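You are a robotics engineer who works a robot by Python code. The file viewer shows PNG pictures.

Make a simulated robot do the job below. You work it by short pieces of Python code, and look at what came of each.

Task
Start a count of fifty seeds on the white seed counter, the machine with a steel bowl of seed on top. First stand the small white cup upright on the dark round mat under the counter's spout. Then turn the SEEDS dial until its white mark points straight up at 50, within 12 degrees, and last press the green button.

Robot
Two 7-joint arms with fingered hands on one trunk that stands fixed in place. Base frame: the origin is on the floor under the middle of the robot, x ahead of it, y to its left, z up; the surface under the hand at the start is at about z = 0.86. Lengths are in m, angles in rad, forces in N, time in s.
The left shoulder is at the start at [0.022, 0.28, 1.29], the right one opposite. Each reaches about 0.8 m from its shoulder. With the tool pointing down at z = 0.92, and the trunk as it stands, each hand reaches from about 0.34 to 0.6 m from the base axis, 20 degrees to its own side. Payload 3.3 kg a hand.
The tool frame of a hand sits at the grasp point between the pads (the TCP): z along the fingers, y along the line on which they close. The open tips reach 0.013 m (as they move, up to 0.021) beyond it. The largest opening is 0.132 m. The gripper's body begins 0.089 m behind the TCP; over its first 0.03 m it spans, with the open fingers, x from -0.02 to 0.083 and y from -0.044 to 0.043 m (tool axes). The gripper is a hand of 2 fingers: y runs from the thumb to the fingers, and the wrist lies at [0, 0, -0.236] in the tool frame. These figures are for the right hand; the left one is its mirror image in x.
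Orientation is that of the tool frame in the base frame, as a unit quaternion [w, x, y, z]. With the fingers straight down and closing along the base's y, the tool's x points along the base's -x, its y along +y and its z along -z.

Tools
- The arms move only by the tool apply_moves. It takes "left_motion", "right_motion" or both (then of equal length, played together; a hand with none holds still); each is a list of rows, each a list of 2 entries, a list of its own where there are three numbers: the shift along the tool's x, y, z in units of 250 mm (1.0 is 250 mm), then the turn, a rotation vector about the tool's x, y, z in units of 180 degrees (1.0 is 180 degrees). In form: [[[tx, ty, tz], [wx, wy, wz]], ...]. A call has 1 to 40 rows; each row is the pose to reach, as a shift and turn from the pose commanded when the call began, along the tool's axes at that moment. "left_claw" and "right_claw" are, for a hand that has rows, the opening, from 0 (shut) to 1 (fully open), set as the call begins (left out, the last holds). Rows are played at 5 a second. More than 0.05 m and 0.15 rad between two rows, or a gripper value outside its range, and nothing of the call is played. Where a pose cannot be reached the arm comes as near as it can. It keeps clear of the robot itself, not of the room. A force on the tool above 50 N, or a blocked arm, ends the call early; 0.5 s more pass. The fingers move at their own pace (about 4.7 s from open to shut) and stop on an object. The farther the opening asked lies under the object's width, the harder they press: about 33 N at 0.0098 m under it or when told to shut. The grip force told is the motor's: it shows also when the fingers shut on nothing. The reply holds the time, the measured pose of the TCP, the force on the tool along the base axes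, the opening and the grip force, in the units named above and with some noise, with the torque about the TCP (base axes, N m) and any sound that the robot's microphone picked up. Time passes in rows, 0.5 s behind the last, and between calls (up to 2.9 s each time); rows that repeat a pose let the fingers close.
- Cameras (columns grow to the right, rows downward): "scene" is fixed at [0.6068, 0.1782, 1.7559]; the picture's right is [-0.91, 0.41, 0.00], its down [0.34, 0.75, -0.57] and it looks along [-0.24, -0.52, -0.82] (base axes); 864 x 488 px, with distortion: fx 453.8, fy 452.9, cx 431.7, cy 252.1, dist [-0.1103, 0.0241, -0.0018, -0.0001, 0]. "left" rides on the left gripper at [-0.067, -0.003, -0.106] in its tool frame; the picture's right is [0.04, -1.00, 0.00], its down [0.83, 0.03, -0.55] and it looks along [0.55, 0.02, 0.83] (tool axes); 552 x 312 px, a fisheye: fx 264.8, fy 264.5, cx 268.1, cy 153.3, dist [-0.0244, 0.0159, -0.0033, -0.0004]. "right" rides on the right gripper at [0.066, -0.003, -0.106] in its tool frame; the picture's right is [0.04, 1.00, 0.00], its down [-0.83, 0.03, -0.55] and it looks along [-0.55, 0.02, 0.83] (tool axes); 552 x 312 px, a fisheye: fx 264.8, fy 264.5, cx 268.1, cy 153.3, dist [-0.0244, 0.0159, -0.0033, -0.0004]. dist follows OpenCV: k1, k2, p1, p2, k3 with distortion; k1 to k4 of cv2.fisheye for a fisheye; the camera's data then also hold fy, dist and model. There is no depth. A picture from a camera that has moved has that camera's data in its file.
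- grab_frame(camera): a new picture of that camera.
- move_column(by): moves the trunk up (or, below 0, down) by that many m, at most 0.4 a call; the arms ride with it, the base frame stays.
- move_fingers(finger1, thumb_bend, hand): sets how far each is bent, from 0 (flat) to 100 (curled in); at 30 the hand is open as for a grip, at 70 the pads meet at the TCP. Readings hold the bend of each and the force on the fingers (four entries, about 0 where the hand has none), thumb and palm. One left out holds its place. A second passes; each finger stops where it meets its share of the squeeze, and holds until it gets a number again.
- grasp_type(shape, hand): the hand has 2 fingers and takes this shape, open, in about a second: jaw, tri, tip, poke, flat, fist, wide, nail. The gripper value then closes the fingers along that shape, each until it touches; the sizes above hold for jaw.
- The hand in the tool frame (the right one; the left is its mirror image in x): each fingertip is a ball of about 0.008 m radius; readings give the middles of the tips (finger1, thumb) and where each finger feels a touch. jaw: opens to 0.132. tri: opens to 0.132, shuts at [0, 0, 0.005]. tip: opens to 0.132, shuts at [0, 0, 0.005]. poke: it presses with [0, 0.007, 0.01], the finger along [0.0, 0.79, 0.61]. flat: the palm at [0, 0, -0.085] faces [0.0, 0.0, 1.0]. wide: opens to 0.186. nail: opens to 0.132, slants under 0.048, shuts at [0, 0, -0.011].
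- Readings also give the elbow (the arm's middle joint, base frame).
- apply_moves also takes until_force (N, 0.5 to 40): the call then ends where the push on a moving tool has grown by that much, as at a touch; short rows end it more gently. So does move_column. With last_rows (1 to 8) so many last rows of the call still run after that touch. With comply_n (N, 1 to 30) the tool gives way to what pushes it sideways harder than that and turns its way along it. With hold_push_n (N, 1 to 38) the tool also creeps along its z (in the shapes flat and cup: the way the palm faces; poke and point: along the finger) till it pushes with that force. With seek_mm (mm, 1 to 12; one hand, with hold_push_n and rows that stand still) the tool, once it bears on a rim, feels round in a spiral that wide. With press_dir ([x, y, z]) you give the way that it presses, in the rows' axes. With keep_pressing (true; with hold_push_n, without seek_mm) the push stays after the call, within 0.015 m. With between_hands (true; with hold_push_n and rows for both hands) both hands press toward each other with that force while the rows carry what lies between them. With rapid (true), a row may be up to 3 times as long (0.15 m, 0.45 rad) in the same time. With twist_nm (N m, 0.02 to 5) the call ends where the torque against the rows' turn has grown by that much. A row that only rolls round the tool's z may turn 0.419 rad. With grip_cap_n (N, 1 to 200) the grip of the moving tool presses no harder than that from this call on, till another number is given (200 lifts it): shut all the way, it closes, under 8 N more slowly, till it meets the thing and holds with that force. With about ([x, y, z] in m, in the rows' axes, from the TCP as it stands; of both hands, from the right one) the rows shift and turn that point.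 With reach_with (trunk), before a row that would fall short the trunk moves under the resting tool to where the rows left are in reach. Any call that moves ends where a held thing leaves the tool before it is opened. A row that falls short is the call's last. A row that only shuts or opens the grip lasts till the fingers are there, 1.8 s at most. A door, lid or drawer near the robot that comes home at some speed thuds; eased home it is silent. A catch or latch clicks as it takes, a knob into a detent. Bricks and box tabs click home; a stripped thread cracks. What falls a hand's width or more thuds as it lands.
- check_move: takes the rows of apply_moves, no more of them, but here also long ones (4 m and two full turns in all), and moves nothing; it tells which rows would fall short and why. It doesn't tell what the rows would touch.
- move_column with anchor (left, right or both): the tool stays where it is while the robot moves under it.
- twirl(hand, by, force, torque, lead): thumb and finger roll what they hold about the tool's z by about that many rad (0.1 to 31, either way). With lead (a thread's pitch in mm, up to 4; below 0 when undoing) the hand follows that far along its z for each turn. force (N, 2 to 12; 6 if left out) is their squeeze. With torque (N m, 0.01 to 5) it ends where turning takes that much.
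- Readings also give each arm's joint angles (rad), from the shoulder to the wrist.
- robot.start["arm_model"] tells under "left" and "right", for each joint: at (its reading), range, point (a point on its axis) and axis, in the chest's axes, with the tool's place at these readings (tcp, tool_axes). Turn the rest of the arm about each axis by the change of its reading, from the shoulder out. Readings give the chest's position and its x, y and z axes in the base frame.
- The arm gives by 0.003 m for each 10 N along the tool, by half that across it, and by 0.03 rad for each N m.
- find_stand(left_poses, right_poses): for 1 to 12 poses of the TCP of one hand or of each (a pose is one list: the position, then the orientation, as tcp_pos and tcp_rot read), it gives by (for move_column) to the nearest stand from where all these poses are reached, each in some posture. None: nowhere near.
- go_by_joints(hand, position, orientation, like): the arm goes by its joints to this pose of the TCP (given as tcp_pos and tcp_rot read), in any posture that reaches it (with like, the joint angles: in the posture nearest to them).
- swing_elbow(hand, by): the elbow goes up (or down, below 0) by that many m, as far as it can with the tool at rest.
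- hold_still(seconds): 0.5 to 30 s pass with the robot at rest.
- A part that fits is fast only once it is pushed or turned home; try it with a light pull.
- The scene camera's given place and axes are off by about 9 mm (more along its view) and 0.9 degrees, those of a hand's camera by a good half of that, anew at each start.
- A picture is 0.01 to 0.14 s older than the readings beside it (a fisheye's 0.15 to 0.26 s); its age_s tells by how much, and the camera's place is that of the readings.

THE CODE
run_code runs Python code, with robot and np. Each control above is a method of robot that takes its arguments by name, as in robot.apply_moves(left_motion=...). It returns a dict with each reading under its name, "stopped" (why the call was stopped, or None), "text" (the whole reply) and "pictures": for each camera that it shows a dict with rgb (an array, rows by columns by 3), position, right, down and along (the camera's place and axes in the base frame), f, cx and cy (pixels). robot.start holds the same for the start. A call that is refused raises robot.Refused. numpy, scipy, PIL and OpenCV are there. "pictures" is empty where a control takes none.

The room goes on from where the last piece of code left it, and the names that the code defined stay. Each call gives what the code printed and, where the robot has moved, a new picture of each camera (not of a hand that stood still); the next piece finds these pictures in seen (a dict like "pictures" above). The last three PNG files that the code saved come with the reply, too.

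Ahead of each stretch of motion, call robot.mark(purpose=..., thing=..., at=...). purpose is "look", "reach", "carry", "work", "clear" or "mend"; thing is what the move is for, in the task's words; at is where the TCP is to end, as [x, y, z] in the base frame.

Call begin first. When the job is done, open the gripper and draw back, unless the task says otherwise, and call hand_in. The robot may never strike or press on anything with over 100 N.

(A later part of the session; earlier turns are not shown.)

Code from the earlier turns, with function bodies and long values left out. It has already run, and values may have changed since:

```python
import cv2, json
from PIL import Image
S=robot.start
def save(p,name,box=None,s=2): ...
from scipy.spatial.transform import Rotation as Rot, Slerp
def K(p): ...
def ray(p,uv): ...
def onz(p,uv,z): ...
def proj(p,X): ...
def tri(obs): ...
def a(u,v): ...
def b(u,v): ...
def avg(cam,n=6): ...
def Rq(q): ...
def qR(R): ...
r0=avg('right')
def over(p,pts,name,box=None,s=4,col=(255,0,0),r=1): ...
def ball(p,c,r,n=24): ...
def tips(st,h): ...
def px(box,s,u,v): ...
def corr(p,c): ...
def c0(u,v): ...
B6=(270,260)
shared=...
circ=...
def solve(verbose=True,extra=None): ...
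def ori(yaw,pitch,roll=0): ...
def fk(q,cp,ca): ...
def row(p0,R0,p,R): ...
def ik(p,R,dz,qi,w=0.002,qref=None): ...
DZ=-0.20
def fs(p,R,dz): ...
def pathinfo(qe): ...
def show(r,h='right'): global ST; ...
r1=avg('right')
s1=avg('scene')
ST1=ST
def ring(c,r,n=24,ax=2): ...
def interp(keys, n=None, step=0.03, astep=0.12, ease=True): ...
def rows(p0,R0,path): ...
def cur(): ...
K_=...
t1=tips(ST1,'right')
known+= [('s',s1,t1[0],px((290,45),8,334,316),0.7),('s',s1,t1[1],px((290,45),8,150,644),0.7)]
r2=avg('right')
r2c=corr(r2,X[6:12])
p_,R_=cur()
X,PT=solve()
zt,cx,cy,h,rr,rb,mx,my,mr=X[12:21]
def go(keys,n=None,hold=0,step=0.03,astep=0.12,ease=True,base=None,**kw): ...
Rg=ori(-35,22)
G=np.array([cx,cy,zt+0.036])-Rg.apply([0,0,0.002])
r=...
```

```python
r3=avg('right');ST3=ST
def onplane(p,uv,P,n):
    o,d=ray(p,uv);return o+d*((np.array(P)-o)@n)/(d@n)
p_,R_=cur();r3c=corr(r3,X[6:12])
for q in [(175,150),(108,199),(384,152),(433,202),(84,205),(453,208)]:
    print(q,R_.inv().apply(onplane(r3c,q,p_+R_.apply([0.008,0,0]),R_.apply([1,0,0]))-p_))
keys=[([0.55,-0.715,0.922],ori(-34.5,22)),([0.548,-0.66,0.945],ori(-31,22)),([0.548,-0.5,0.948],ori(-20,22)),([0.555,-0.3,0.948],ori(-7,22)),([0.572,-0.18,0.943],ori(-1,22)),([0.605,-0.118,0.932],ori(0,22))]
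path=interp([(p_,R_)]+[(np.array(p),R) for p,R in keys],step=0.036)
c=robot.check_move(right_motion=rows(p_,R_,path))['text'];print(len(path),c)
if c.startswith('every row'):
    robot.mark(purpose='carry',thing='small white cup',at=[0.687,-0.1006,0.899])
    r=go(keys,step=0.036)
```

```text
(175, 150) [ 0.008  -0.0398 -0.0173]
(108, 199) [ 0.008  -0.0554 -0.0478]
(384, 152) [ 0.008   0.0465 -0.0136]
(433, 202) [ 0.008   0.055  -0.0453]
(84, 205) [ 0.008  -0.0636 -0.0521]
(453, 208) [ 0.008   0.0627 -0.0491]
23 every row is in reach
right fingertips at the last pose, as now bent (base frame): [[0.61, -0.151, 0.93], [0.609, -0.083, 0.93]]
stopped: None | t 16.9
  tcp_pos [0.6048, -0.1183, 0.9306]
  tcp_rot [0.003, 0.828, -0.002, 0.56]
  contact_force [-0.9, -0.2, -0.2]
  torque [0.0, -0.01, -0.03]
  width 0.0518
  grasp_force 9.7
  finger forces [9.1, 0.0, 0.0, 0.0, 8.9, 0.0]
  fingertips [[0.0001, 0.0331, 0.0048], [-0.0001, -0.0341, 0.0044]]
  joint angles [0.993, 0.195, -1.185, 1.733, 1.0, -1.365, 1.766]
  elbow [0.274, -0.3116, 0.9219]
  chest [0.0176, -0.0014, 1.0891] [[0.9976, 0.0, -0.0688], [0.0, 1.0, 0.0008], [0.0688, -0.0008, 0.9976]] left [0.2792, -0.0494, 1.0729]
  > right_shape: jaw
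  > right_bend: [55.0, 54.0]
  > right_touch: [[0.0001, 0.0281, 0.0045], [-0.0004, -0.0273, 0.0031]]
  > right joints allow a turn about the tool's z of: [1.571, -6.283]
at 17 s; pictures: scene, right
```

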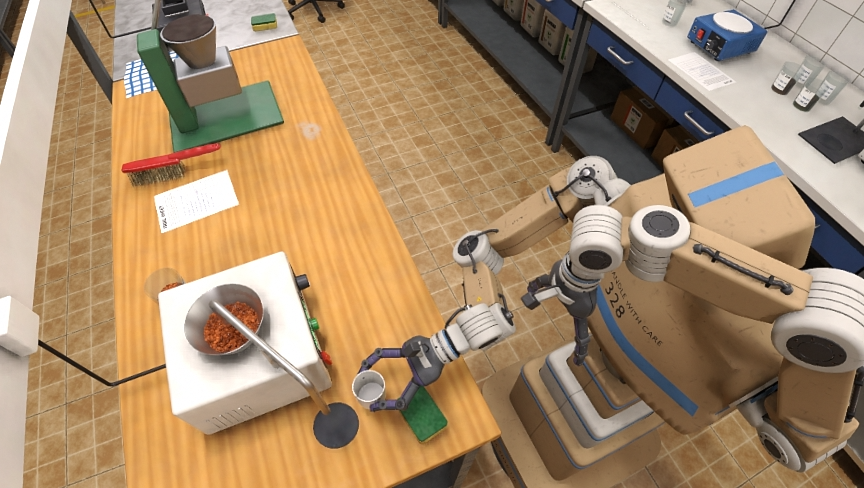

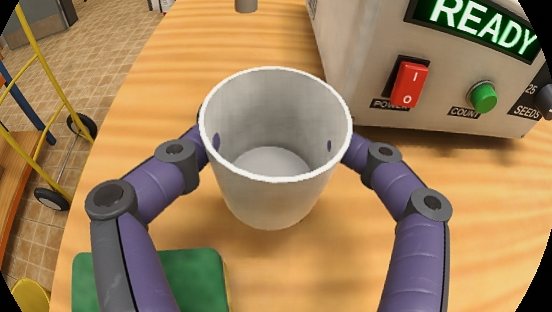

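```python
r4=avg('right');s4=avg('scene');ST4=ST
r4c=corr(r4,X[6:12]);s4c=corr(s4,X[:6])
i1=over(r4c,[],None,(220,0,270,30),14);i2=over(s4c,[],None,(302,395,352,425),14)
Image.fromarray(np.vstack([i1,i2])).save('a.png')
over(r4c,[PT['green'],PT['dial'],PT['pTL']],'b.png',(312,0,552,160),6,r=3)
p_,R_=cur();pg=np.array(ST3['right_tcp_pos']);Rg_=Rq(ST3['right_tcp_rot'])
cup_t=Rg_.inv().apply(np.array([cx,cy,zt])-pg);rim_t=Rg_.inv().apply(np.array(ring([cx,cy,zt+h],rr))-pg);base_t=Rg_.inv().apply(np.array(ring([cx,cy,zt],rb))-pg)
print('cup base in tool',cup_t)
i1=over(r4c,p_+R_.apply(np.r_[rim_t,base_t]),None,(185,55,365,235),4,r=2);i2=over(s4c,np.r_[p_+R_.apply(rim_t),ring([mx,my,zt+.002],mr)],None,(305,365,395,455),8,r=2)
Image.fromarray(np.hstack([i1,i2])).save('c.png')
print(tri([(r4c,(246,9)),(s4c,px(B6,6,340,912))]))
```

```text
cup base in tool [-0.0336 -0.0004  0.0158]
(array([ 0.6887, -0.0999,  0.9605]), [0.0007, 0.0007])
at 17 s; pictures: a.png, b.png, c.png
```

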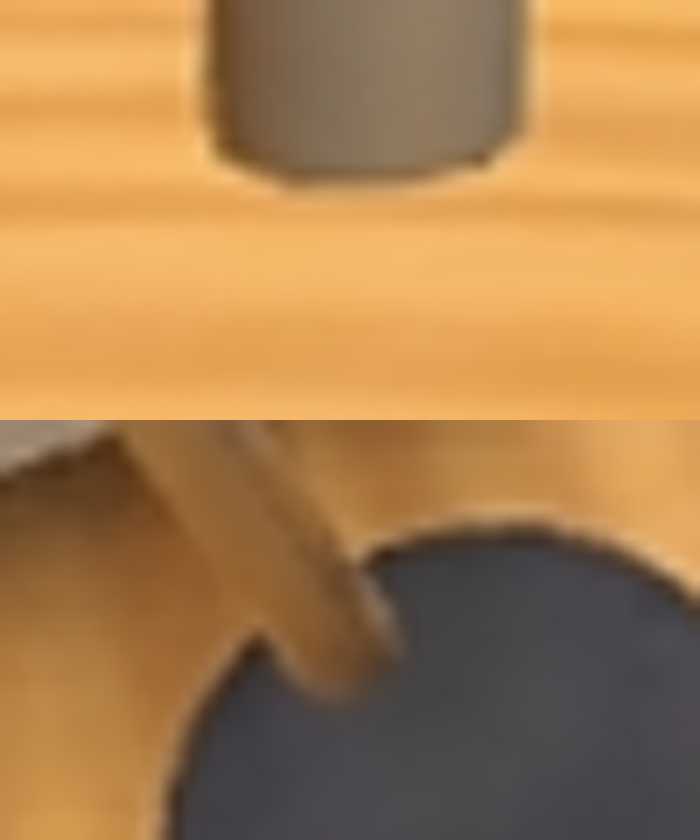

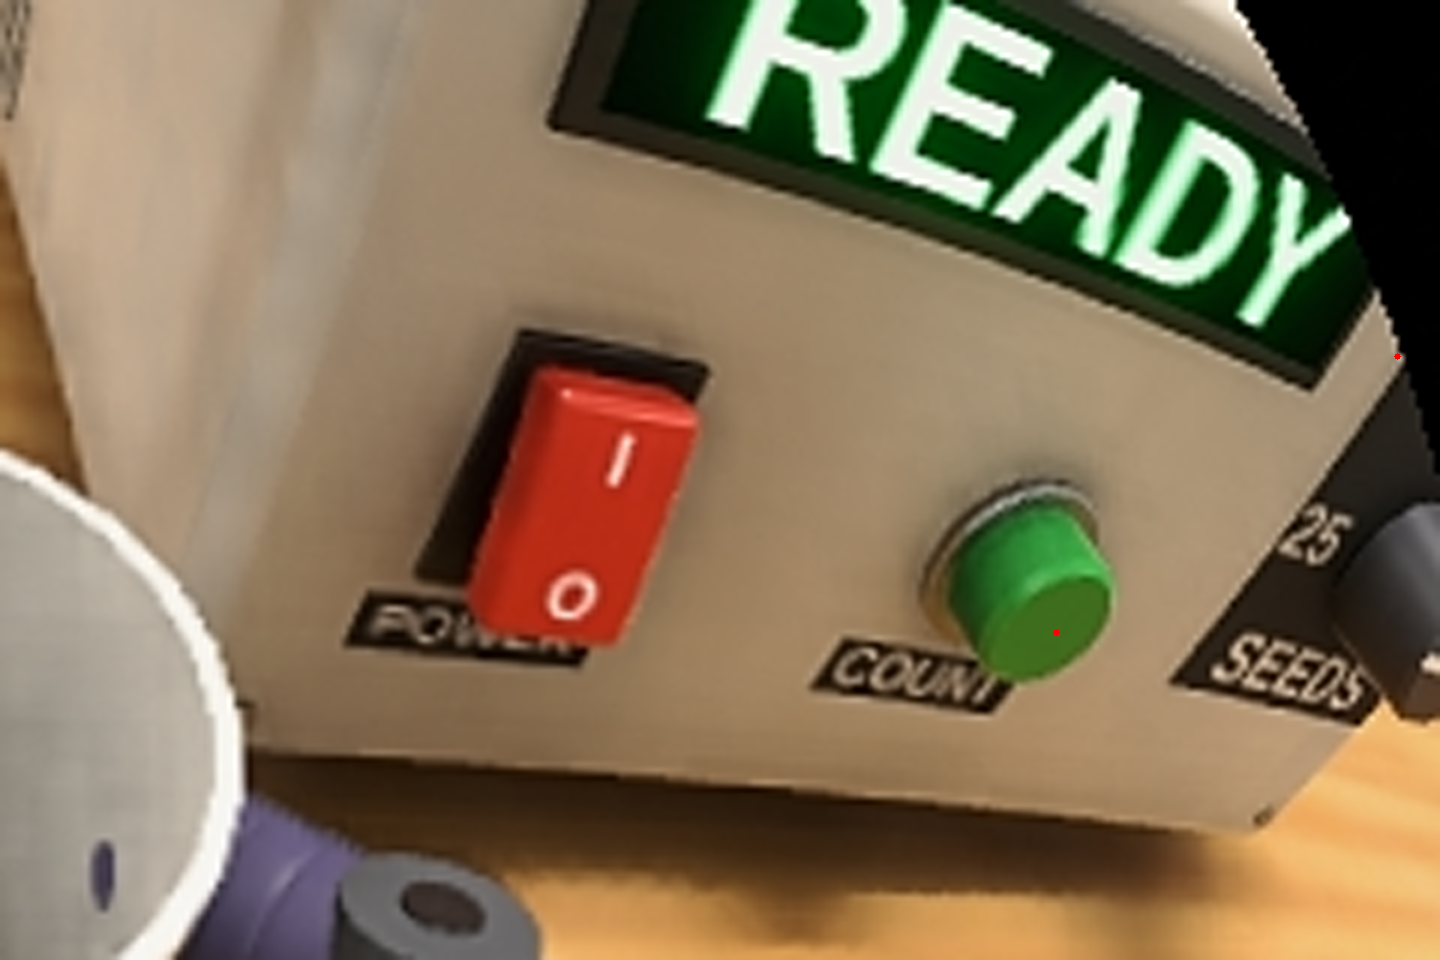

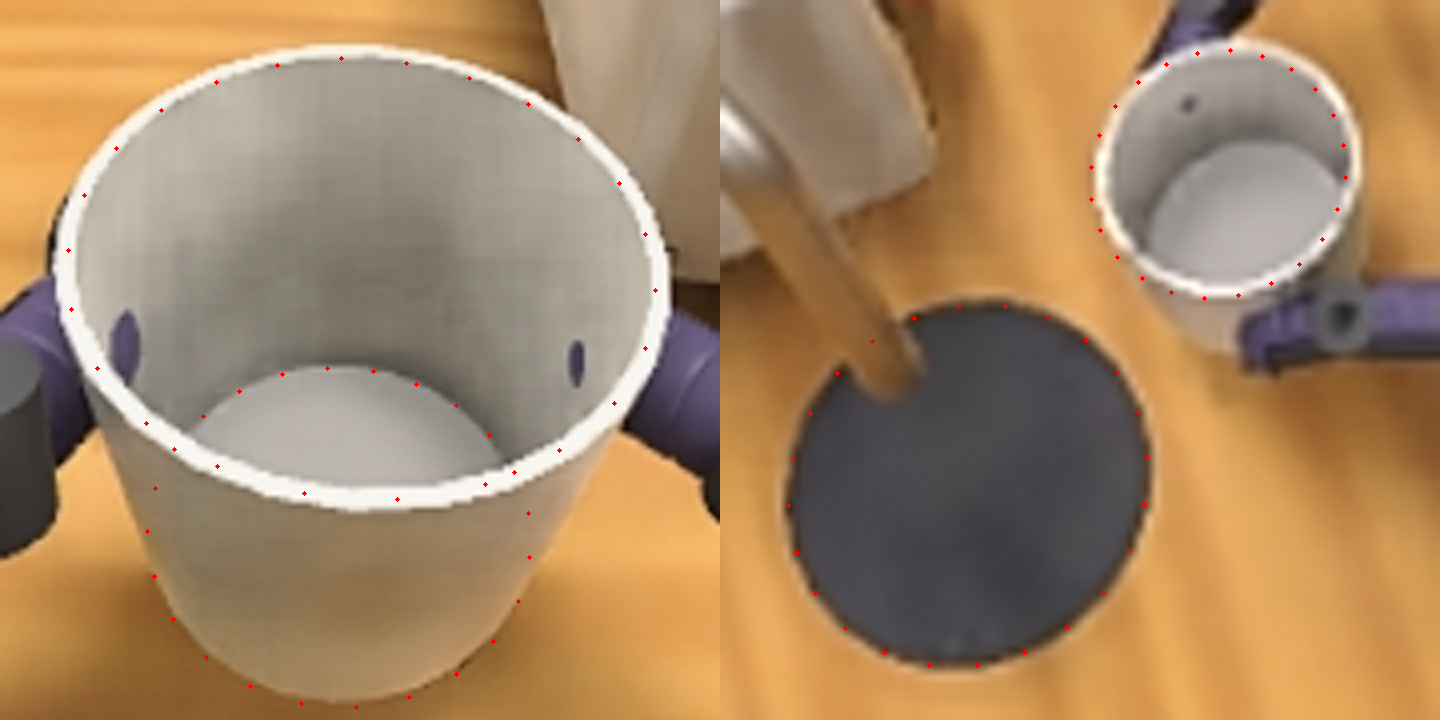

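```python
shared['green'].append(('r',r4,px((312,0),6,1048,626),0.8))
shared['spout']=[('r',r4,px((220,0),14,368,115),1.5),('s',s4,px((302,395),14,345,650-420),1.0)]
Rm=ori(0,22);M=np.array([0.6895,-0.1003,zt+0.002])-Rm.apply(cup_t);print(M)
robot.mark(purpose='carry',thing='small white cup',at=M.tolist())
keys=[([0.635,-0.106,0.917],Rm),(M+[-0.015,0,0.011],Rm),(M+[0,0,0.006],Rm)]
r=go(keys,n=7)
if r['stopped'] is None:
    r=go([(M+[0,0,-0.004],Rm)],n=5,ease=False,until_force=2.5)
```

```text
[ 0.6875 -0.1007  0.8992]
stopped: None | t 18.9
  tcp_pos [0.6893, -0.0976, 0.905]
  tcp_rot [0.0, 0.829, 0.002, 0.56]
  contact_force [0.0, 0.1, 0.4]
  torque [-0.01, 0.0, 0.0]
  width 0.0518
  grasp_force 9.6
  finger forces [9.2, 0.1, 0.1, 0.1, 8.8, 0.0]
  fingertips [[0.0001, 0.0331, 0.0048], [-0.0001, -0.0341, 0.0044]]
  joint angles [0.909, -0.054, -0.764, 1.279, 0.517, -0.993, 1.845]
  elbow [0.2667, -0.2422, 0.9119]
  chest [0.0177, -0.0012, 1.0891] [[0.9976, 0.0001, -0.069], [0.0, 1.0, 0.0007], [0.069, -0.0007, 0.9976]] left [0.2791, -0.0492, 1.073]
  > right_shape: jaw
  > right_bend: [55.0, 54.0]
  > right_touch: [[0.0002, 0.0284, 0.0037], [0.0003, -0.0278, 0.003]]
  > right joints allow a turn about the tool's z of: [0.698, -6.283]
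stopped: None | t 20.3
  tcp_pos [0.6868, -0.1022, 0.8967]
  tcp_rot [0.0, 0.829, 0.002, 0.56]
  contact_force [-0.5, 0.0, -0.1]
  torque [0.0, -0.05, 0.02]
  width 0.0518
  grasp_force 9.9
  finger forces [9.2, 0.0, 0.0, 0.0, 8.9, 0.1]
  fingertips [[0.0001, 0.0331, 0.0048], [-0.0001, -0.0341, 0.0044]]
  joint angles [0.885, -0.044, -0.764, 1.29, 0.518, -0.977, 1.845]
  elbow [0.2611, -0.2454, 0.904]
  chest [0.0177, -0.0012, 1.0891] [[0.9976, 0.0, -0.069], [0.0, 1.0, 0.0007], [0.069, -0.0007, 0.9976]] left [0.2792, -0.0492, 1.0729]
  > right_shape: jaw
  > right_bend: [55.0, 54.0]
  > right_touch: [[-0.0009, 0.0281, 0.0041], [0.0, -0.0283, 0.0025]]
  > right joints allow a turn about the tool's z of: [0.698, -6.283]
at 20 s; pictures: scene, right
```

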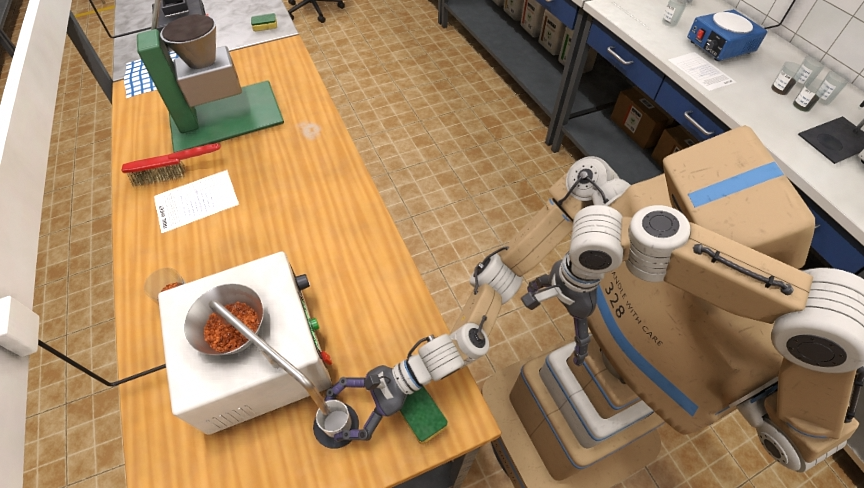

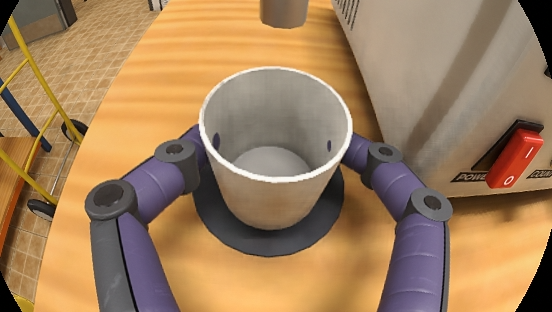

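```python
p_,R_=cur()
r=go([(p_+[0.0005,0.001,-0.004],R_)],n=4,ease=False,until_force=2.0)
```

```text
stopped: stopped in row 3 (right hand): the force on the tool changed by as much as was asked; the commanded pose now lies on the row's line, as far along as the tool got | t 21.4
  tcp_pos [0.687, -0.1017, 0.8962]
  tcp_rot [0.0, 0.829, 0.002, 0.56]
  contact_force [0.4, 0.9, 1.3]
  torque [0.0, -0.01, 0.02]
  width 0.0518
  grasp_force 9.9
  finger forces [9.2, 0.0, 0.0, 0.1, 9.2, 0.1]
  fingertips [[0.0001, 0.0331, 0.0048], [-0.0001, -0.0341, 0.0044]]
  joint angles [0.885, -0.047, -0.763, 1.286, 0.518, -0.974, 1.845]
  elbow [0.2584, -0.2462, 0.906]
  chest [0.0176, -0.0012, 1.0891] [[0.9976, 0.0001, -0.0689], [0.0, 1.0, 0.0006], [0.0689, -0.0006, 0.9976]] left [0.2792, -0.0492, 1.0729]
  > right_shape: jaw
  > right_bend: [55.0, 54.0]
  > right_touch: [[-0.0003, 0.0279, 0.0041], [-0.0002, -0.0275, 0.0041]]
  > right joints allow a turn about the tool's z of: [0.698, -6.283]
  > stopped in row 3 (right hand): the force on the tool changed by as much as was asked; the commanded pose now lies on the row's line, as far along as the tool got
at 21 s; pictures: scene
```

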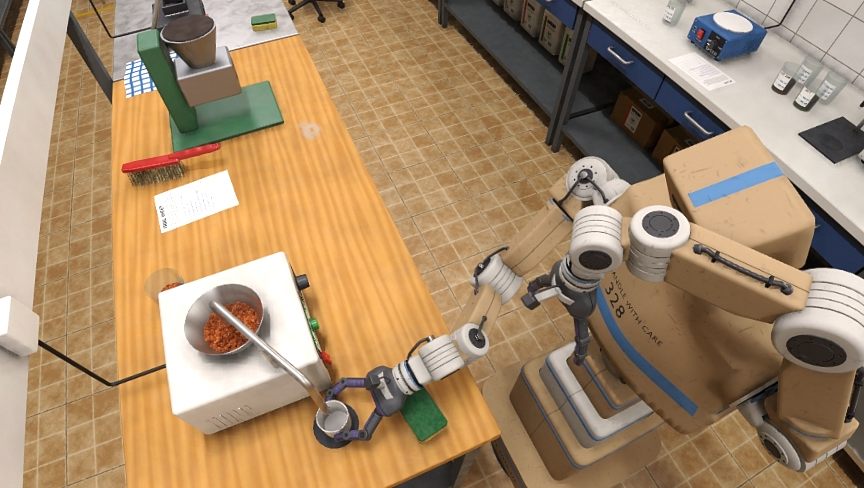

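```python
X,PT=solve(False);print(PT['dial'],PT['green'],PT['spout'])
p_,R_=cur()
Rd0=ori(0,0,-60);D=np.array([0.6505,PT['dial'][1],PT['dial'][2]])
keys=[(p_+R_.apply([0,0,-0.03]),R_),(p_+R_.apply([0,0,-0.06]),R_),([0.598,-0.145,0.942],ori(0,19,-3)),([0.586,-0.27,0.952],ori(0,9,-32)),([0.592,-0.36,0.951],ori(0,1.5,-55)),([0.608,D[1],D[2]],Rd0)]
path=interp([(p_,R_)]+[(np.array(p),R) for p,R in keys],step=0.033)
c=robot.check_move(right_motion=rows(p_,R_,path+[(D,Rd0),(D,ori(0,0,38))]))['text'];print(len(path),c)
if c.startswith('every row'):
    robot.mark(purpose='clear',thing='small white cup',at=keys[1][0].tolist())
    r=robot.apply_moves(right_motion=[[[0,0,0],[0,0,0]]],right_claw=0.56);show(r)
    if r['right_width']>0.069 and r['stopped'] is None:
        robot.mark(purpose='reach',thing='SEEDS dial',at=D.tolist())
        r=go(keys,step=0.033)
```

```text
[ 0.6467 -0.3852  0.9495] [ 0.6573 -0.2896  0.9302] [ 0.6889 -0.1003  0.9614]
16 every row is in reach
right fingertips at the last pose, as now bent (base frame): [[0.654, -0.412, 0.928], [0.653, -0.359, 0.97]]
stopped: None | t 22.5
  tcp_pos [0.6871, -0.1018, 0.8962]
  tcp_rot [0.0, 0.829, 0.002, 0.56]
  contact_force [0.3, -0.7, -0.5]
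  torque [-0.03, 0.03, 0.01]
  width 0.0728
  grasp_force 0.0
  finger forces [0.1, 0.0, 0.1, 0.0, 0.0, 0.0]
  fingertips [[0.0006, 0.0454, 0.0046], [0.0005, -0.0456, 0.0041]]
  joint angles [0.885, -0.045, -0.763, 1.286, 0.518, -0.974, 1.845]
  elbow [0.2584, -0.2462, 0.906]
  chest [0.0177, -0.0012, 1.0891] [[0.9976, 0.0, -0.069], [0.0, 1.0, 0.0007], [0.069, -0.0007, 0.9976]] left [0.2792, -0.0492, 1.073]
  > right_mean force: [-0.31, 0.28, 0.1]
  > right_shape: jaw
  > right_bend: [48.0, 48.0]
  > right joints allow a turn about the tool's z of: [0.698, -6.283]
stopped: None | t 26.2
  tcp_pos [0.6066, -0.3851, 0.949]
  tcp_rot [0.351, 0.616, 0.353, 0.611]
  contact_force [-1.1, -0.6, -0.5]
  torque [0.03, -0.01, 0.02]
  width 0.0729
  grasp_force 0.0
  finger forces [0.0, 0.1, 0.0, 0.0, 0.1, 0.0]
  fingertips [[0.0006, 0.0454, 0.0046], [0.0005, -0.0456, 0.0041]]
  joint angles [0.654, 1.044, -0.89, 1.878, 0.417, -0.571, 1.517]
  elbow [0.141, -0.5223, 0.9603]
  chest [0.0179, -0.0023, 1.0893] [[0.9977, 0.0001, -0.0684], [0.0, 1.0, 0.0023], [0.0684, -0.0023, 0.9977]] left [0.2793, -0.0496, 1.073]
  > right_shape: jaw
  > right_bend: [48.0, 48.0]
  > right joints allow a turn about the tool's z of: [2.443, -4.712]
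at 26 s; pictures: scene, right
```

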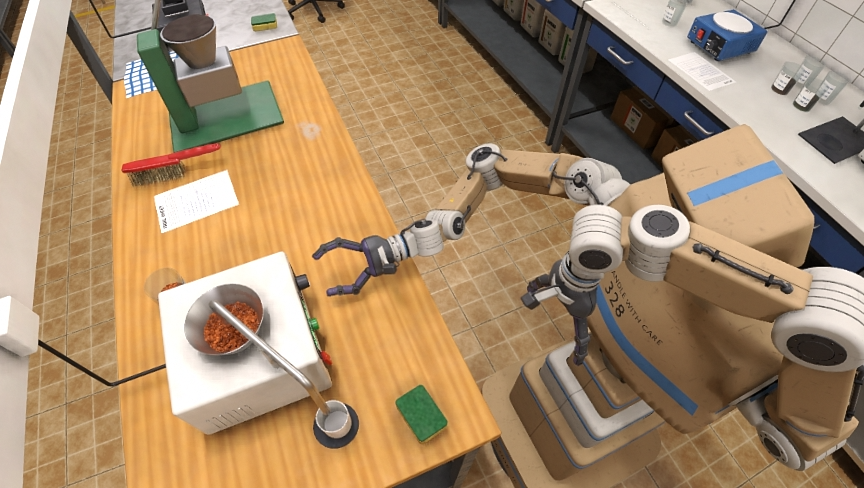

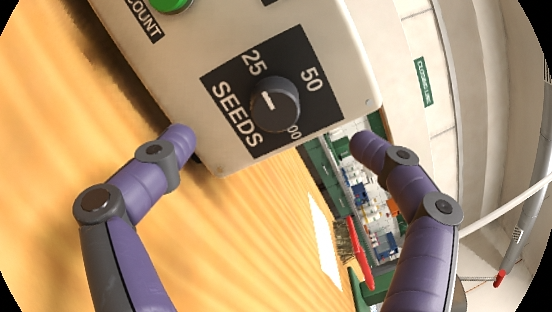

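```python
r5=avg('right');s5=avg('scene');ST5=ST
def rect(p,x,c,half=0.05,n=800,grid=True):
    q=corr(p,X[6:12]);t=(np.arange(n)+.5-n/2)*2*half/n
    U,V=np.meshgrid(t,t);W=np.stack([np.full(U.size,x),c[1]-U.ravel(),c[2]-V.ravel()],1)
    uv=proj(q,W).reshape(n,n,2).astype(np.float32)
    im=cv2.remap(p['rgb'],uv[...,0],uv[...,1],cv2.INTER_CUBIC)
    if grid:
        im=im.copy();im[n//2,::4]=(255,0,0);im[::4,n//2]=(255,0,0)
    return im
Image.fromarray(np.hstack([rect(r5,0.6465,D,0.025),rect(r5,0.671,D,0.05)])).save('a.png')
r5c=corr(r5,X[6:12])
over(r5c,[PT[k] for k in ('dial','pTL','pTR','pBR')]+ring(PT['dial'],0.015,ax=0),'b.png',(190,15,360,170),7,r=2)
zt,cx,cy,h,rr,rb,mx,my,mr=X[12:21]
over(corr(s5,X[:6]),ring([mx,my,zt+h],rr)+ring([mx,my,zt+.002],mr),'c.png',(295,380,375,460),9,r=2)
```

```text
at 26 s; pictures: a.png, b.png, c.png
```

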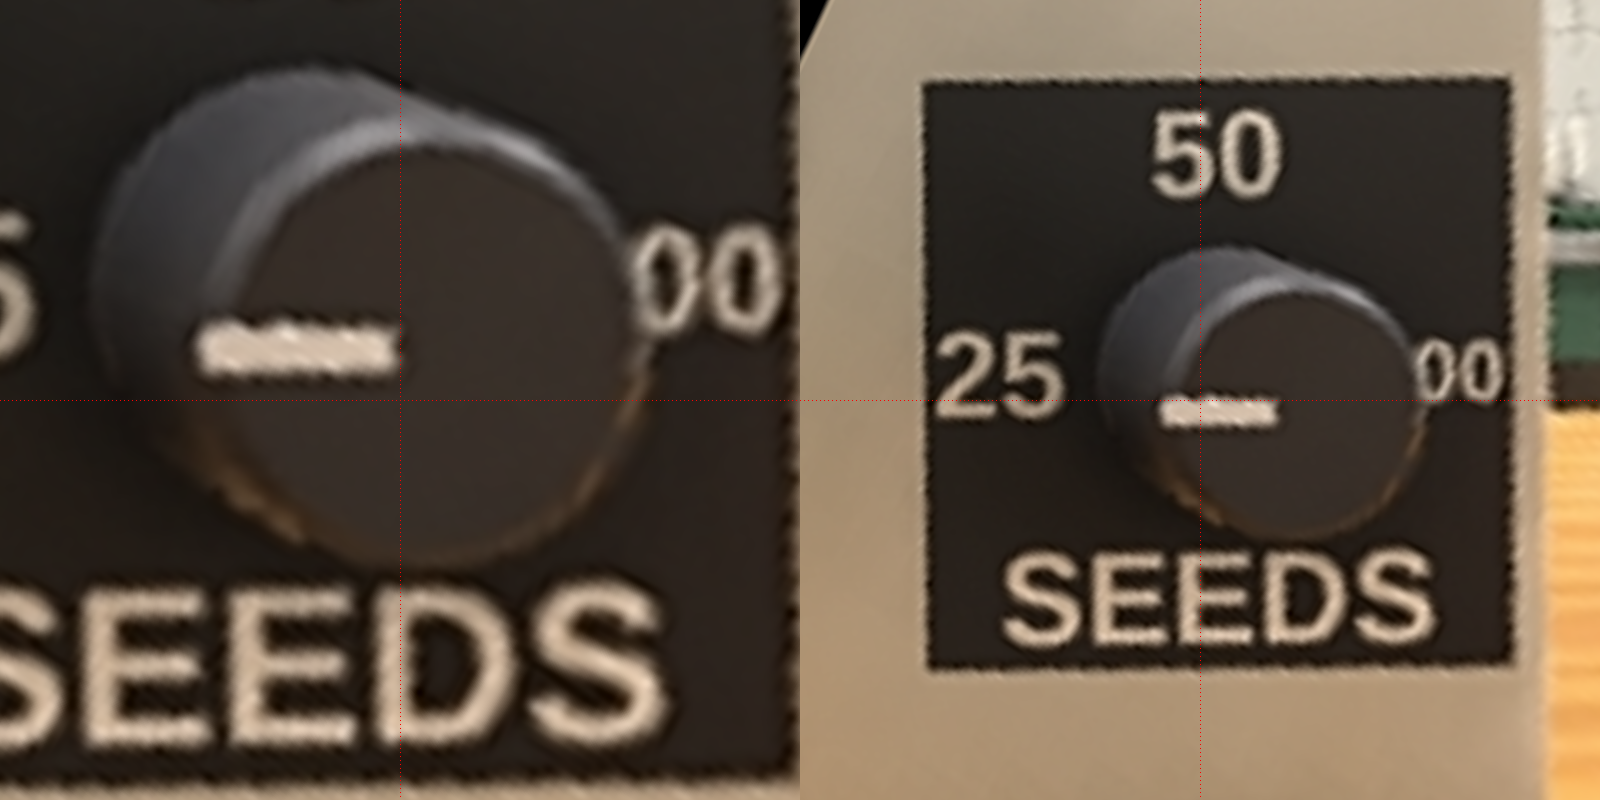

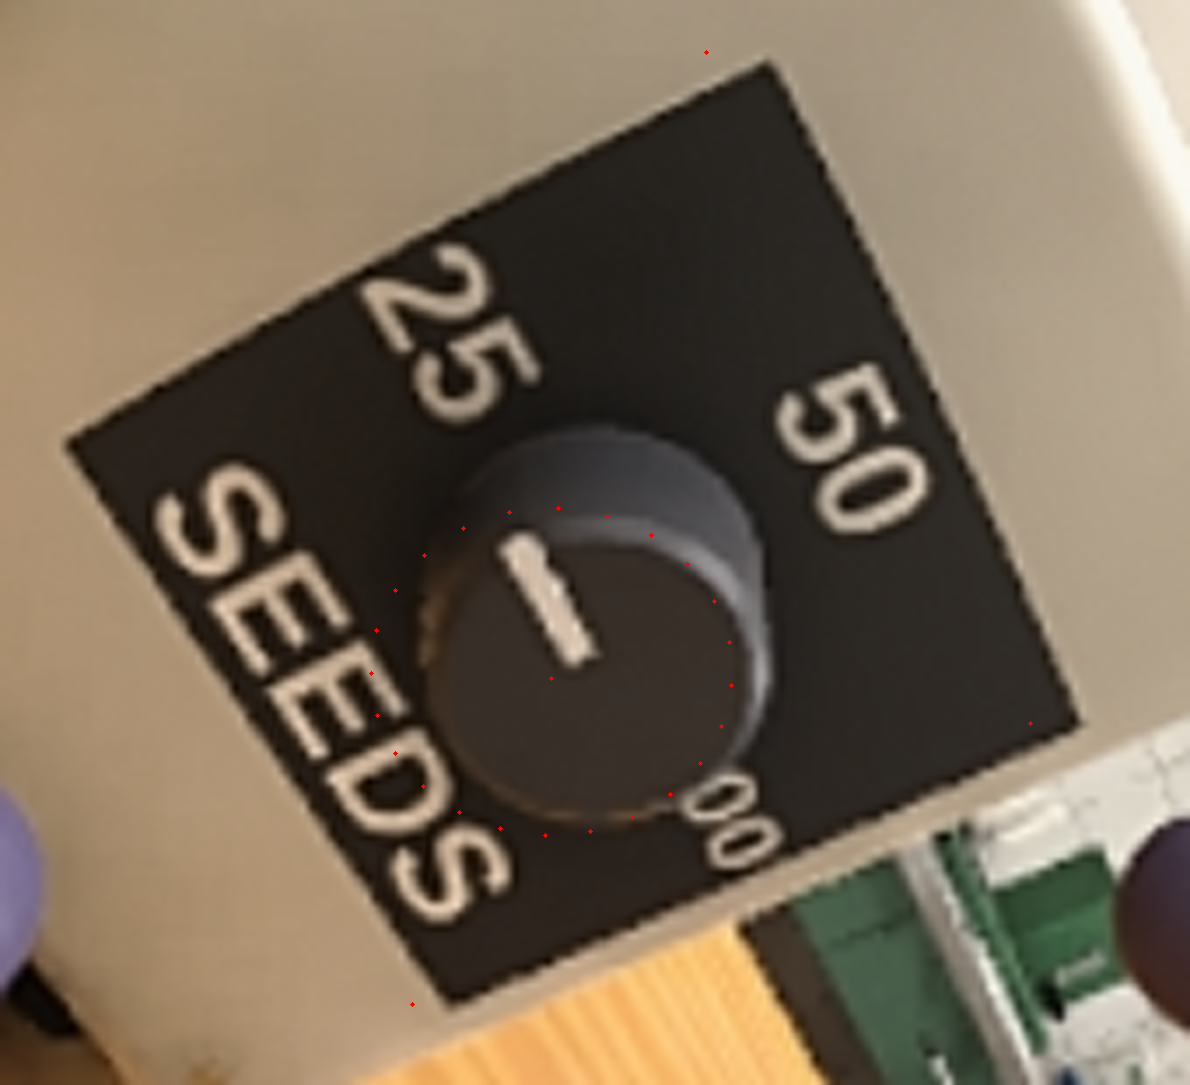

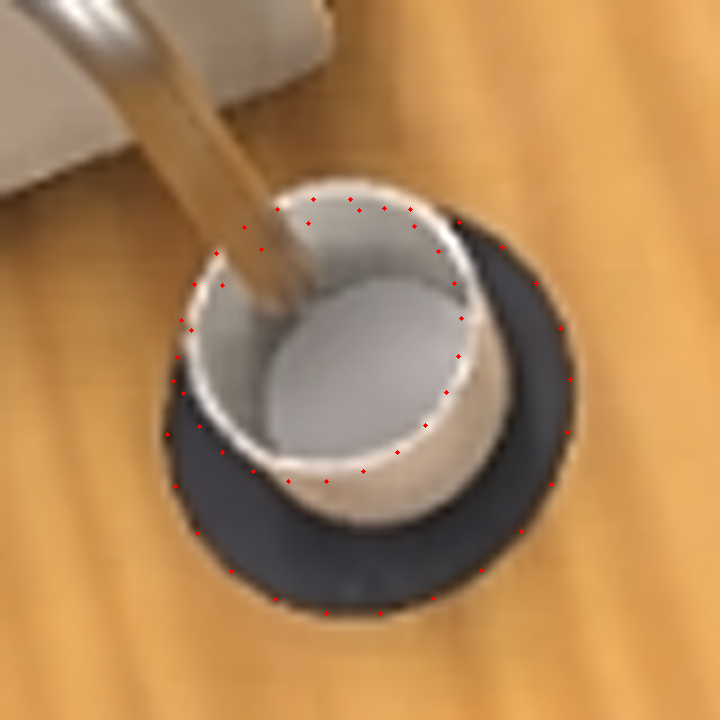

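```python
bx=(190,15)
shared['dial'].append(('r',r5,px(bx,7,593,679),1.2))
for n,q in [('pTL',(769,59)),('pTR',(1083,722)),('pBR',(452,1009))]: shared[n].append(('r',r5,px(bx,7,*q),1.0))
shared['pBL']=[('r',r5,px(bx,7,64,442),1.0),('r',r0,c0(992,590),0.6),('r',r4,px((312,0),6,1170,683),0.8)]
X,PT=solve()
r5c=corr(r5,X[6:12])
over(r5c,sum([ball(r5c,c,0.008) for c in tips(ST5,'right')],[])+[PT[k] for k in ('dial','pTL','pTR','pBR','pBL')],'a.png',(130,15,430,185),5,r=2)
print(onplane(r5c,px(bx,7,593,679),PT['dial'],np.array([1.,0,0])), np.mean([PT[k] for k in ('pTL','pTR','pBR','pBL')],0))
p_,R_=cur();print(R_.inv().apply(r5['position']-p_))
```

```text
cost 28.03601927586029 153 max 3.6290954380647187
scene [-0.0053 -0.0079 -0.0051 -0.0027  0.0002 -0.007 ] 
hand [-0.0031 -0.0008  0.0019  0.0017  0.005   0.0054] [0.0007 0.0006 0.0008 0.0021 0.0016 0.0012]
zt,cx,cy,h,rr,rb,mx,my,mr [ 0.8629  0.5514 -0.7243  0.0588  0.029   0.028   0.6892 -0.1004  0.0438] 
 [0.0015 0.0007 0.0006 0.0013 0.0002 0.0008 0.0016 0.0011 0.0006]
corner [0.4022 0.0427 0.8618] [0.0019 0.0022 0.0022]
green [ 0.6567 -0.2895  0.9317] [0.001  0.0008 0.0011]
dial [ 0.6457 -0.3855  0.9521] [0.0011 0.0006 0.0009]
topR [ 0.6708 -0.4293  1.0165] [0.0019 0.0014 0.002 ]
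topL [ 0.6706 -0.1755  1.0155] [0.0026 0.0026 0.0039]
pTL [ 0.6692 -0.349   0.9888] [0.0012 0.0006 0.0008]
pTR [ 0.6688 -0.4223  0.9894] [0.001  0.0006 0.0008]
pBR [ 0.6687 -0.4226  0.9169] [0.0011 0.0007 0.001 ]
spout [ 0.6882 -0.0997  0.9629] [0.0022 0.001  0.0016]
pBL [ 0.6692 -0.3494  0.9153] [0.0012 0.0007 0.001 ]
[ 0.6457 -0.3857  0.9523] [ 0.669  -0.3858  0.9526]
[ 0.0653 -0.001  -0.1038]
at 26 s; pictures: a.png
```

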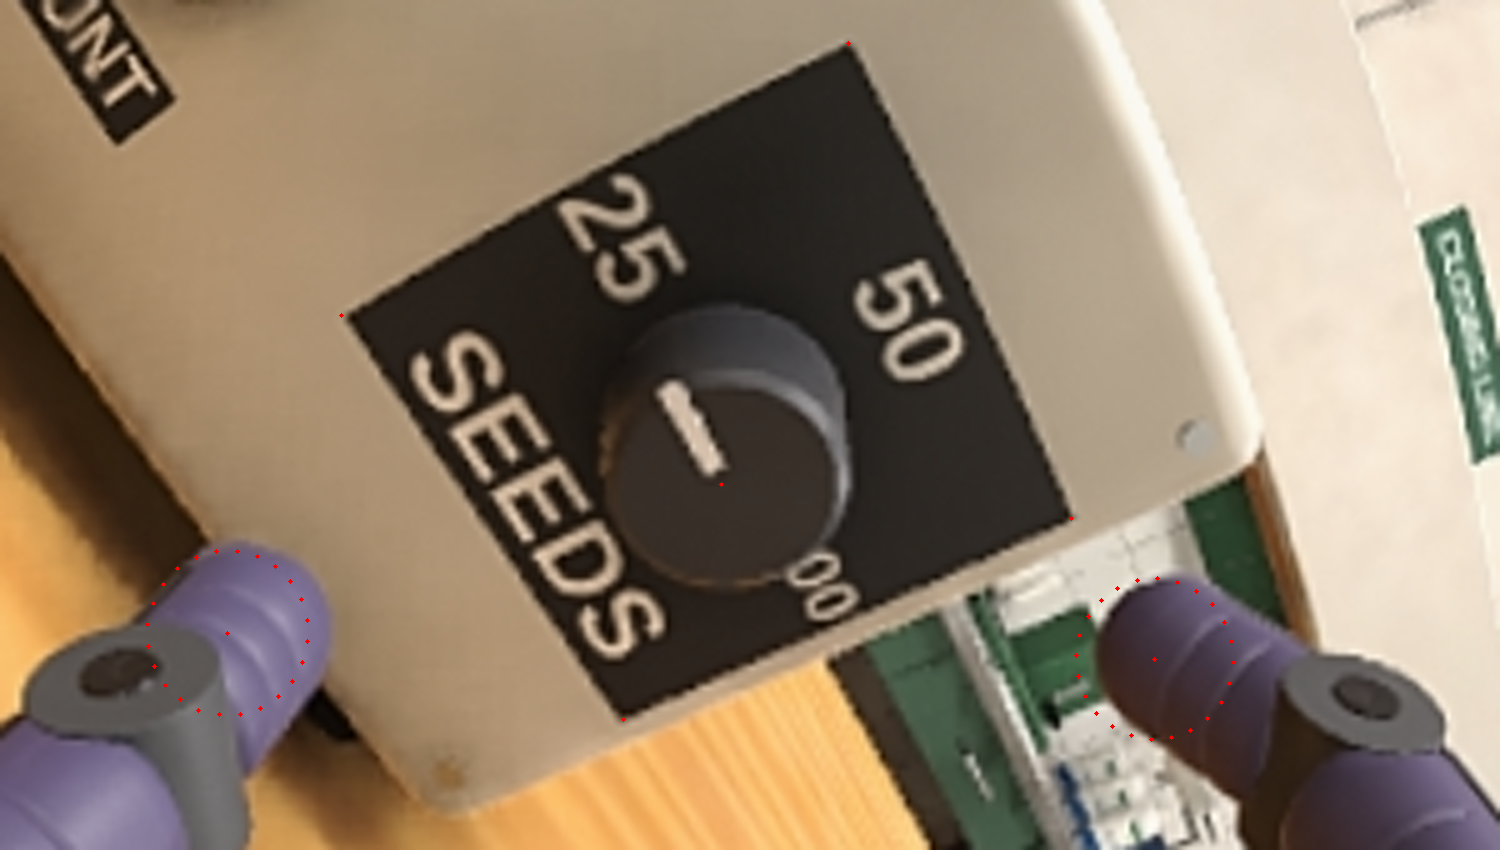

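```python
def mount(p,st):
    R=Rq(st['right_tcp_rot']);return R.inv().apply(p['position']-np.array(st['right_tcp_pos'])),R.inv()*Rot.from_matrix(np.stack([p['right'],p['down'],p['along']],1))
ms=[mount(S['pictures']['right'],S),mount(ST3['pictures']['right'],ST3) if 'right' in ST3['pictures'] else mount(r3,ST3)]
for st in (ST4,ST5):
    if 'right' in st['pictures']: ms.append(mount(st['pictures']['right'],st))
print([m[0] for m in ms])
MT=np.mean([m[0] for m in ms],0);MR=Rot.concatenate([m[1] for m in ms]).mean()
def cur():
    p=avg('right',3);R=Rot.from_matrix(np.stack([p['right'],p['down'],p['along']],1))*MR.inv()
    return p['position']-R.apply(MT),R
p_,R_=cur();print(p_,qR(R_))
D=np.array([0.6500,-0.3857,0.9523])
if np.linalg.norm(p_-ST['right_tcp_pos'])<0.005:
    robot.mark(purpose='reach',thing='SEEDS dial',at=D.tolist())
    r=go([(D,Rd0)],n=5,right_claw=0.32)
    p_,R_=cur();print(p_,np.degrees((Rd0.inv()*R_).as_rotvec()))
    if r['stopped'] is None and np.linalg.norm(p_-D)<0.002:
        r=robot.apply_moves(right_motion=[row(p_,R_,D,Rd0)]*4,right_claw=0.0,grip_cap_n=15);show(r)
        r6=avg('right');Image.fromarray(rect(r6,0.6457,D,0.03)).save('a.png')
```

```text
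[array([ 0.0656, -0.0035, -0.1052]), array([ 0.065 , -0.0036, -0.1051])]
[ 0.608  -0.3866  0.9515] [0.352116564327359, 0.615102977414763, 0.3530063228111179, 0.6107772002597702]
stopped: None | t 27.6
  tcp_pos [0.6491, -0.3857, 0.9507]
  tcp_rot [0.354, 0.612, 0.352, 0.613]
  contact_force [0.0, 0.0, -0.1]
  torque [0.03, -0.01, 0.0]
  width 0.041
  grasp_force 0.0
  finger forces [0.0, 0.0, 0.0, 0.0, 0.1, 0.2]
  fingertips [[-0.0002, 0.0289, 0.0056], [0.0002, -0.0287, 0.0048]]
  joint angles [0.747, 0.93, -0.878, 1.696, 0.323, -0.504, 1.525]
  elbow [0.1685, -0.5027, 0.9532]
  chest [0.018, -0.0022, 1.0893] [[0.9977, 0.0001, -0.0685], [0.0, 1.0, 0.0022], [0.0685, -0.0022, 0.9976]] left [0.2791, -0.0497, 1.073]
  > right_shape: jaw
  > right_bend: [57.0, 58.0]
  > right joints allow a turn about the tool's z of: [2.618, -5.061]
[ 0.6491 -0.3845  0.9511] [-0.0517 -0.1069  0.1518]
stopped: None | t 28.9
  tcp_pos [0.6483, -0.3864, 0.95]
  tcp_rot [0.354, 0.612, 0.353, 0.613]
  contact_force [-0.3, 0.6, 0.5]
  torque [0.03, 0.03, 0.01]
  width 0.0255
  grasp_force 14.8
  finger forces [12.5, 0.0, 0.0, 0.1, 13.9, 0.0]
  fingertips [[-0.0001, 0.0189, 0.006], [0.0001, -0.0213, 0.0038]]
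  joint angles [0.75, 0.929, -0.878, 1.688, 0.318, -0.499, 1.527]
  elbow [0.1678, -0.4981, 0.9527]
  chest [0.0183, -0.0022, 1.0893] [[0.9976, 0.0002, -0.0688], [-0.0001, 1.0, 0.0022], [0.0688, -0.0022, 0.9976]] left [0.2795, -0.0496, 1.0729]
  > right_mean force: [0.28, 0.41, -0.2]
  > right_shape: jaw
  > right_bend: [63.0, 62.0]
  > right_touch: [[-0.0004, 0.0139, 0.005], [-0.0004, -0.0159, 0.0055]]
  > right joints allow a turn about the tool's z of: [2.793, -5.061]
at 29 s; pictures: scene, right, a.png
```

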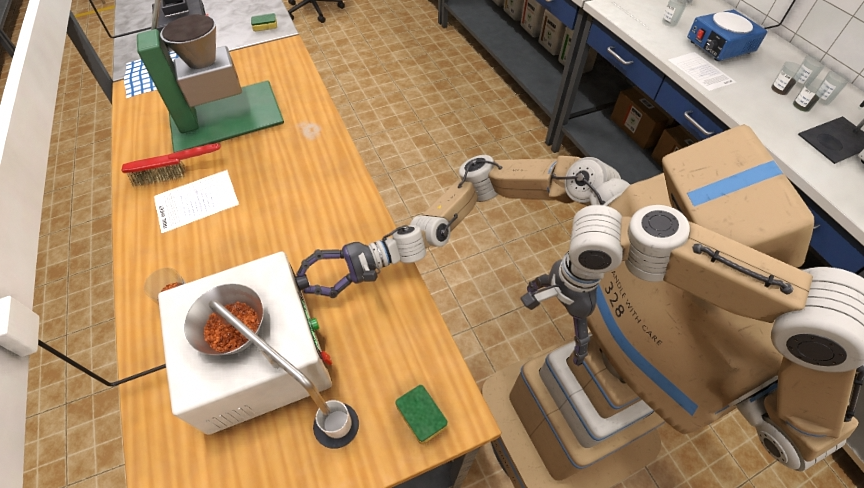

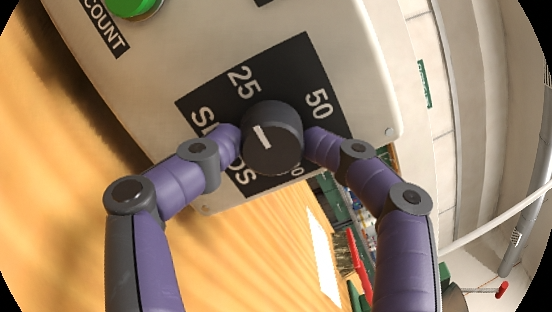

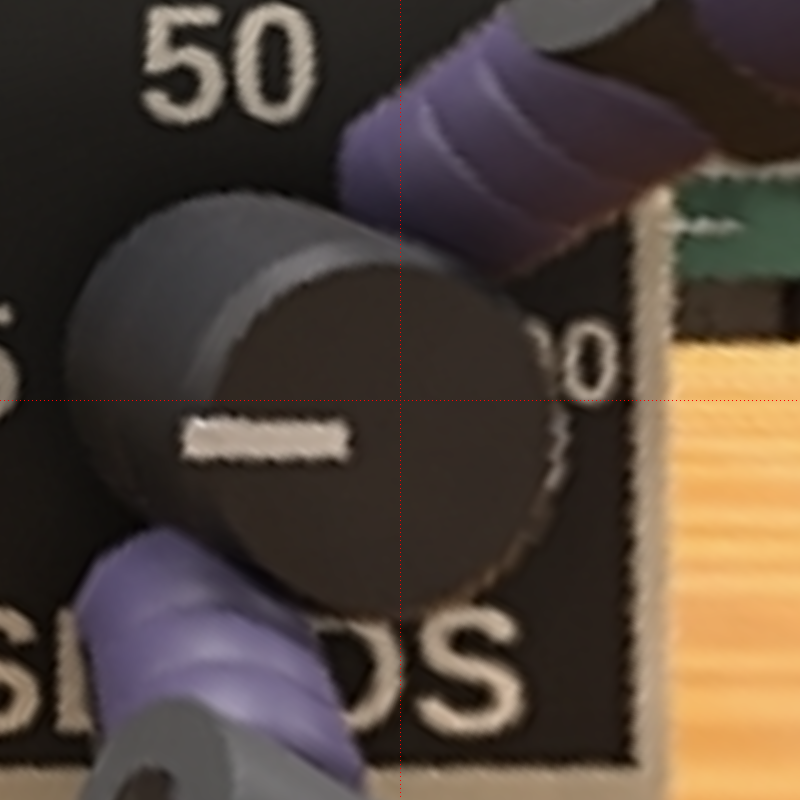

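```python
def cur(): return np.array(ST['right_tcp_pos']),Rq(ST['right_tcp_rot'])
robot.mark(purpose='work',thing='SEEDS dial',at=list(map(float,ST['right_tcp_pos'])))
u=np.arange(1,14)/13;u=0.6*u+0.4*(3*u**2-2*u**3)
r=robot.apply_moves(right_motion=[[[0,0,0],[0,0,float(t*90.5/180)]] for t in u],about=[-0.0002,-0.001,0.0],twist_nm=0.6);show(r)
r7=avg('right');Image.fromarray(np.hstack([rect(r7,0.6457,[0,-0.3857,0.95],0.03),rect(r7,0.67,[0,-0.3857,0.95],0.05)])).save('a.png')
```

```text
stopped: None | t 32.0
  tcp_pos [0.6492, -0.3853, 0.95]
  tcp_rot [-0.188, 0.683, -0.185, 0.681]
  contact_force [0.9, 3.3, -0.4]
  torque [0.0, 0.02, 0.02]
  width 0.0255
  grasp_force 14.3
  finger forces [13.1, 0.0, 0.0, 0.0, 14.4, 0.0]
  fingertips [[-0.0001, 0.0189, 0.006], [0.0001, -0.0213, 0.0038]]
  joint angles [0.506, 0.677, -0.342, 1.691, 0.054, -0.454, 2.826]
  elbow [0.1565, -0.4539, 0.8904]
  chest [0.018, -0.0019, 1.0896] [[0.9977, 0.0001, -0.0684], [0.0, 1.0, 0.0019], [0.0684, -0.0019, 0.9977]] left [0.279, -0.0496, 1.073]
  > right_shape: jaw
  > right_bend: [63.0, 62.0]
  > right_touch: [[-0.0002, 0.0145, 0.0049], [0.0006, -0.0155, 0.005]]
  > right joints allow a turn about the tool's z of: [1.047, -6.283]
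  > heard: click
at 32 s; pictures: scene, right, a.png
```

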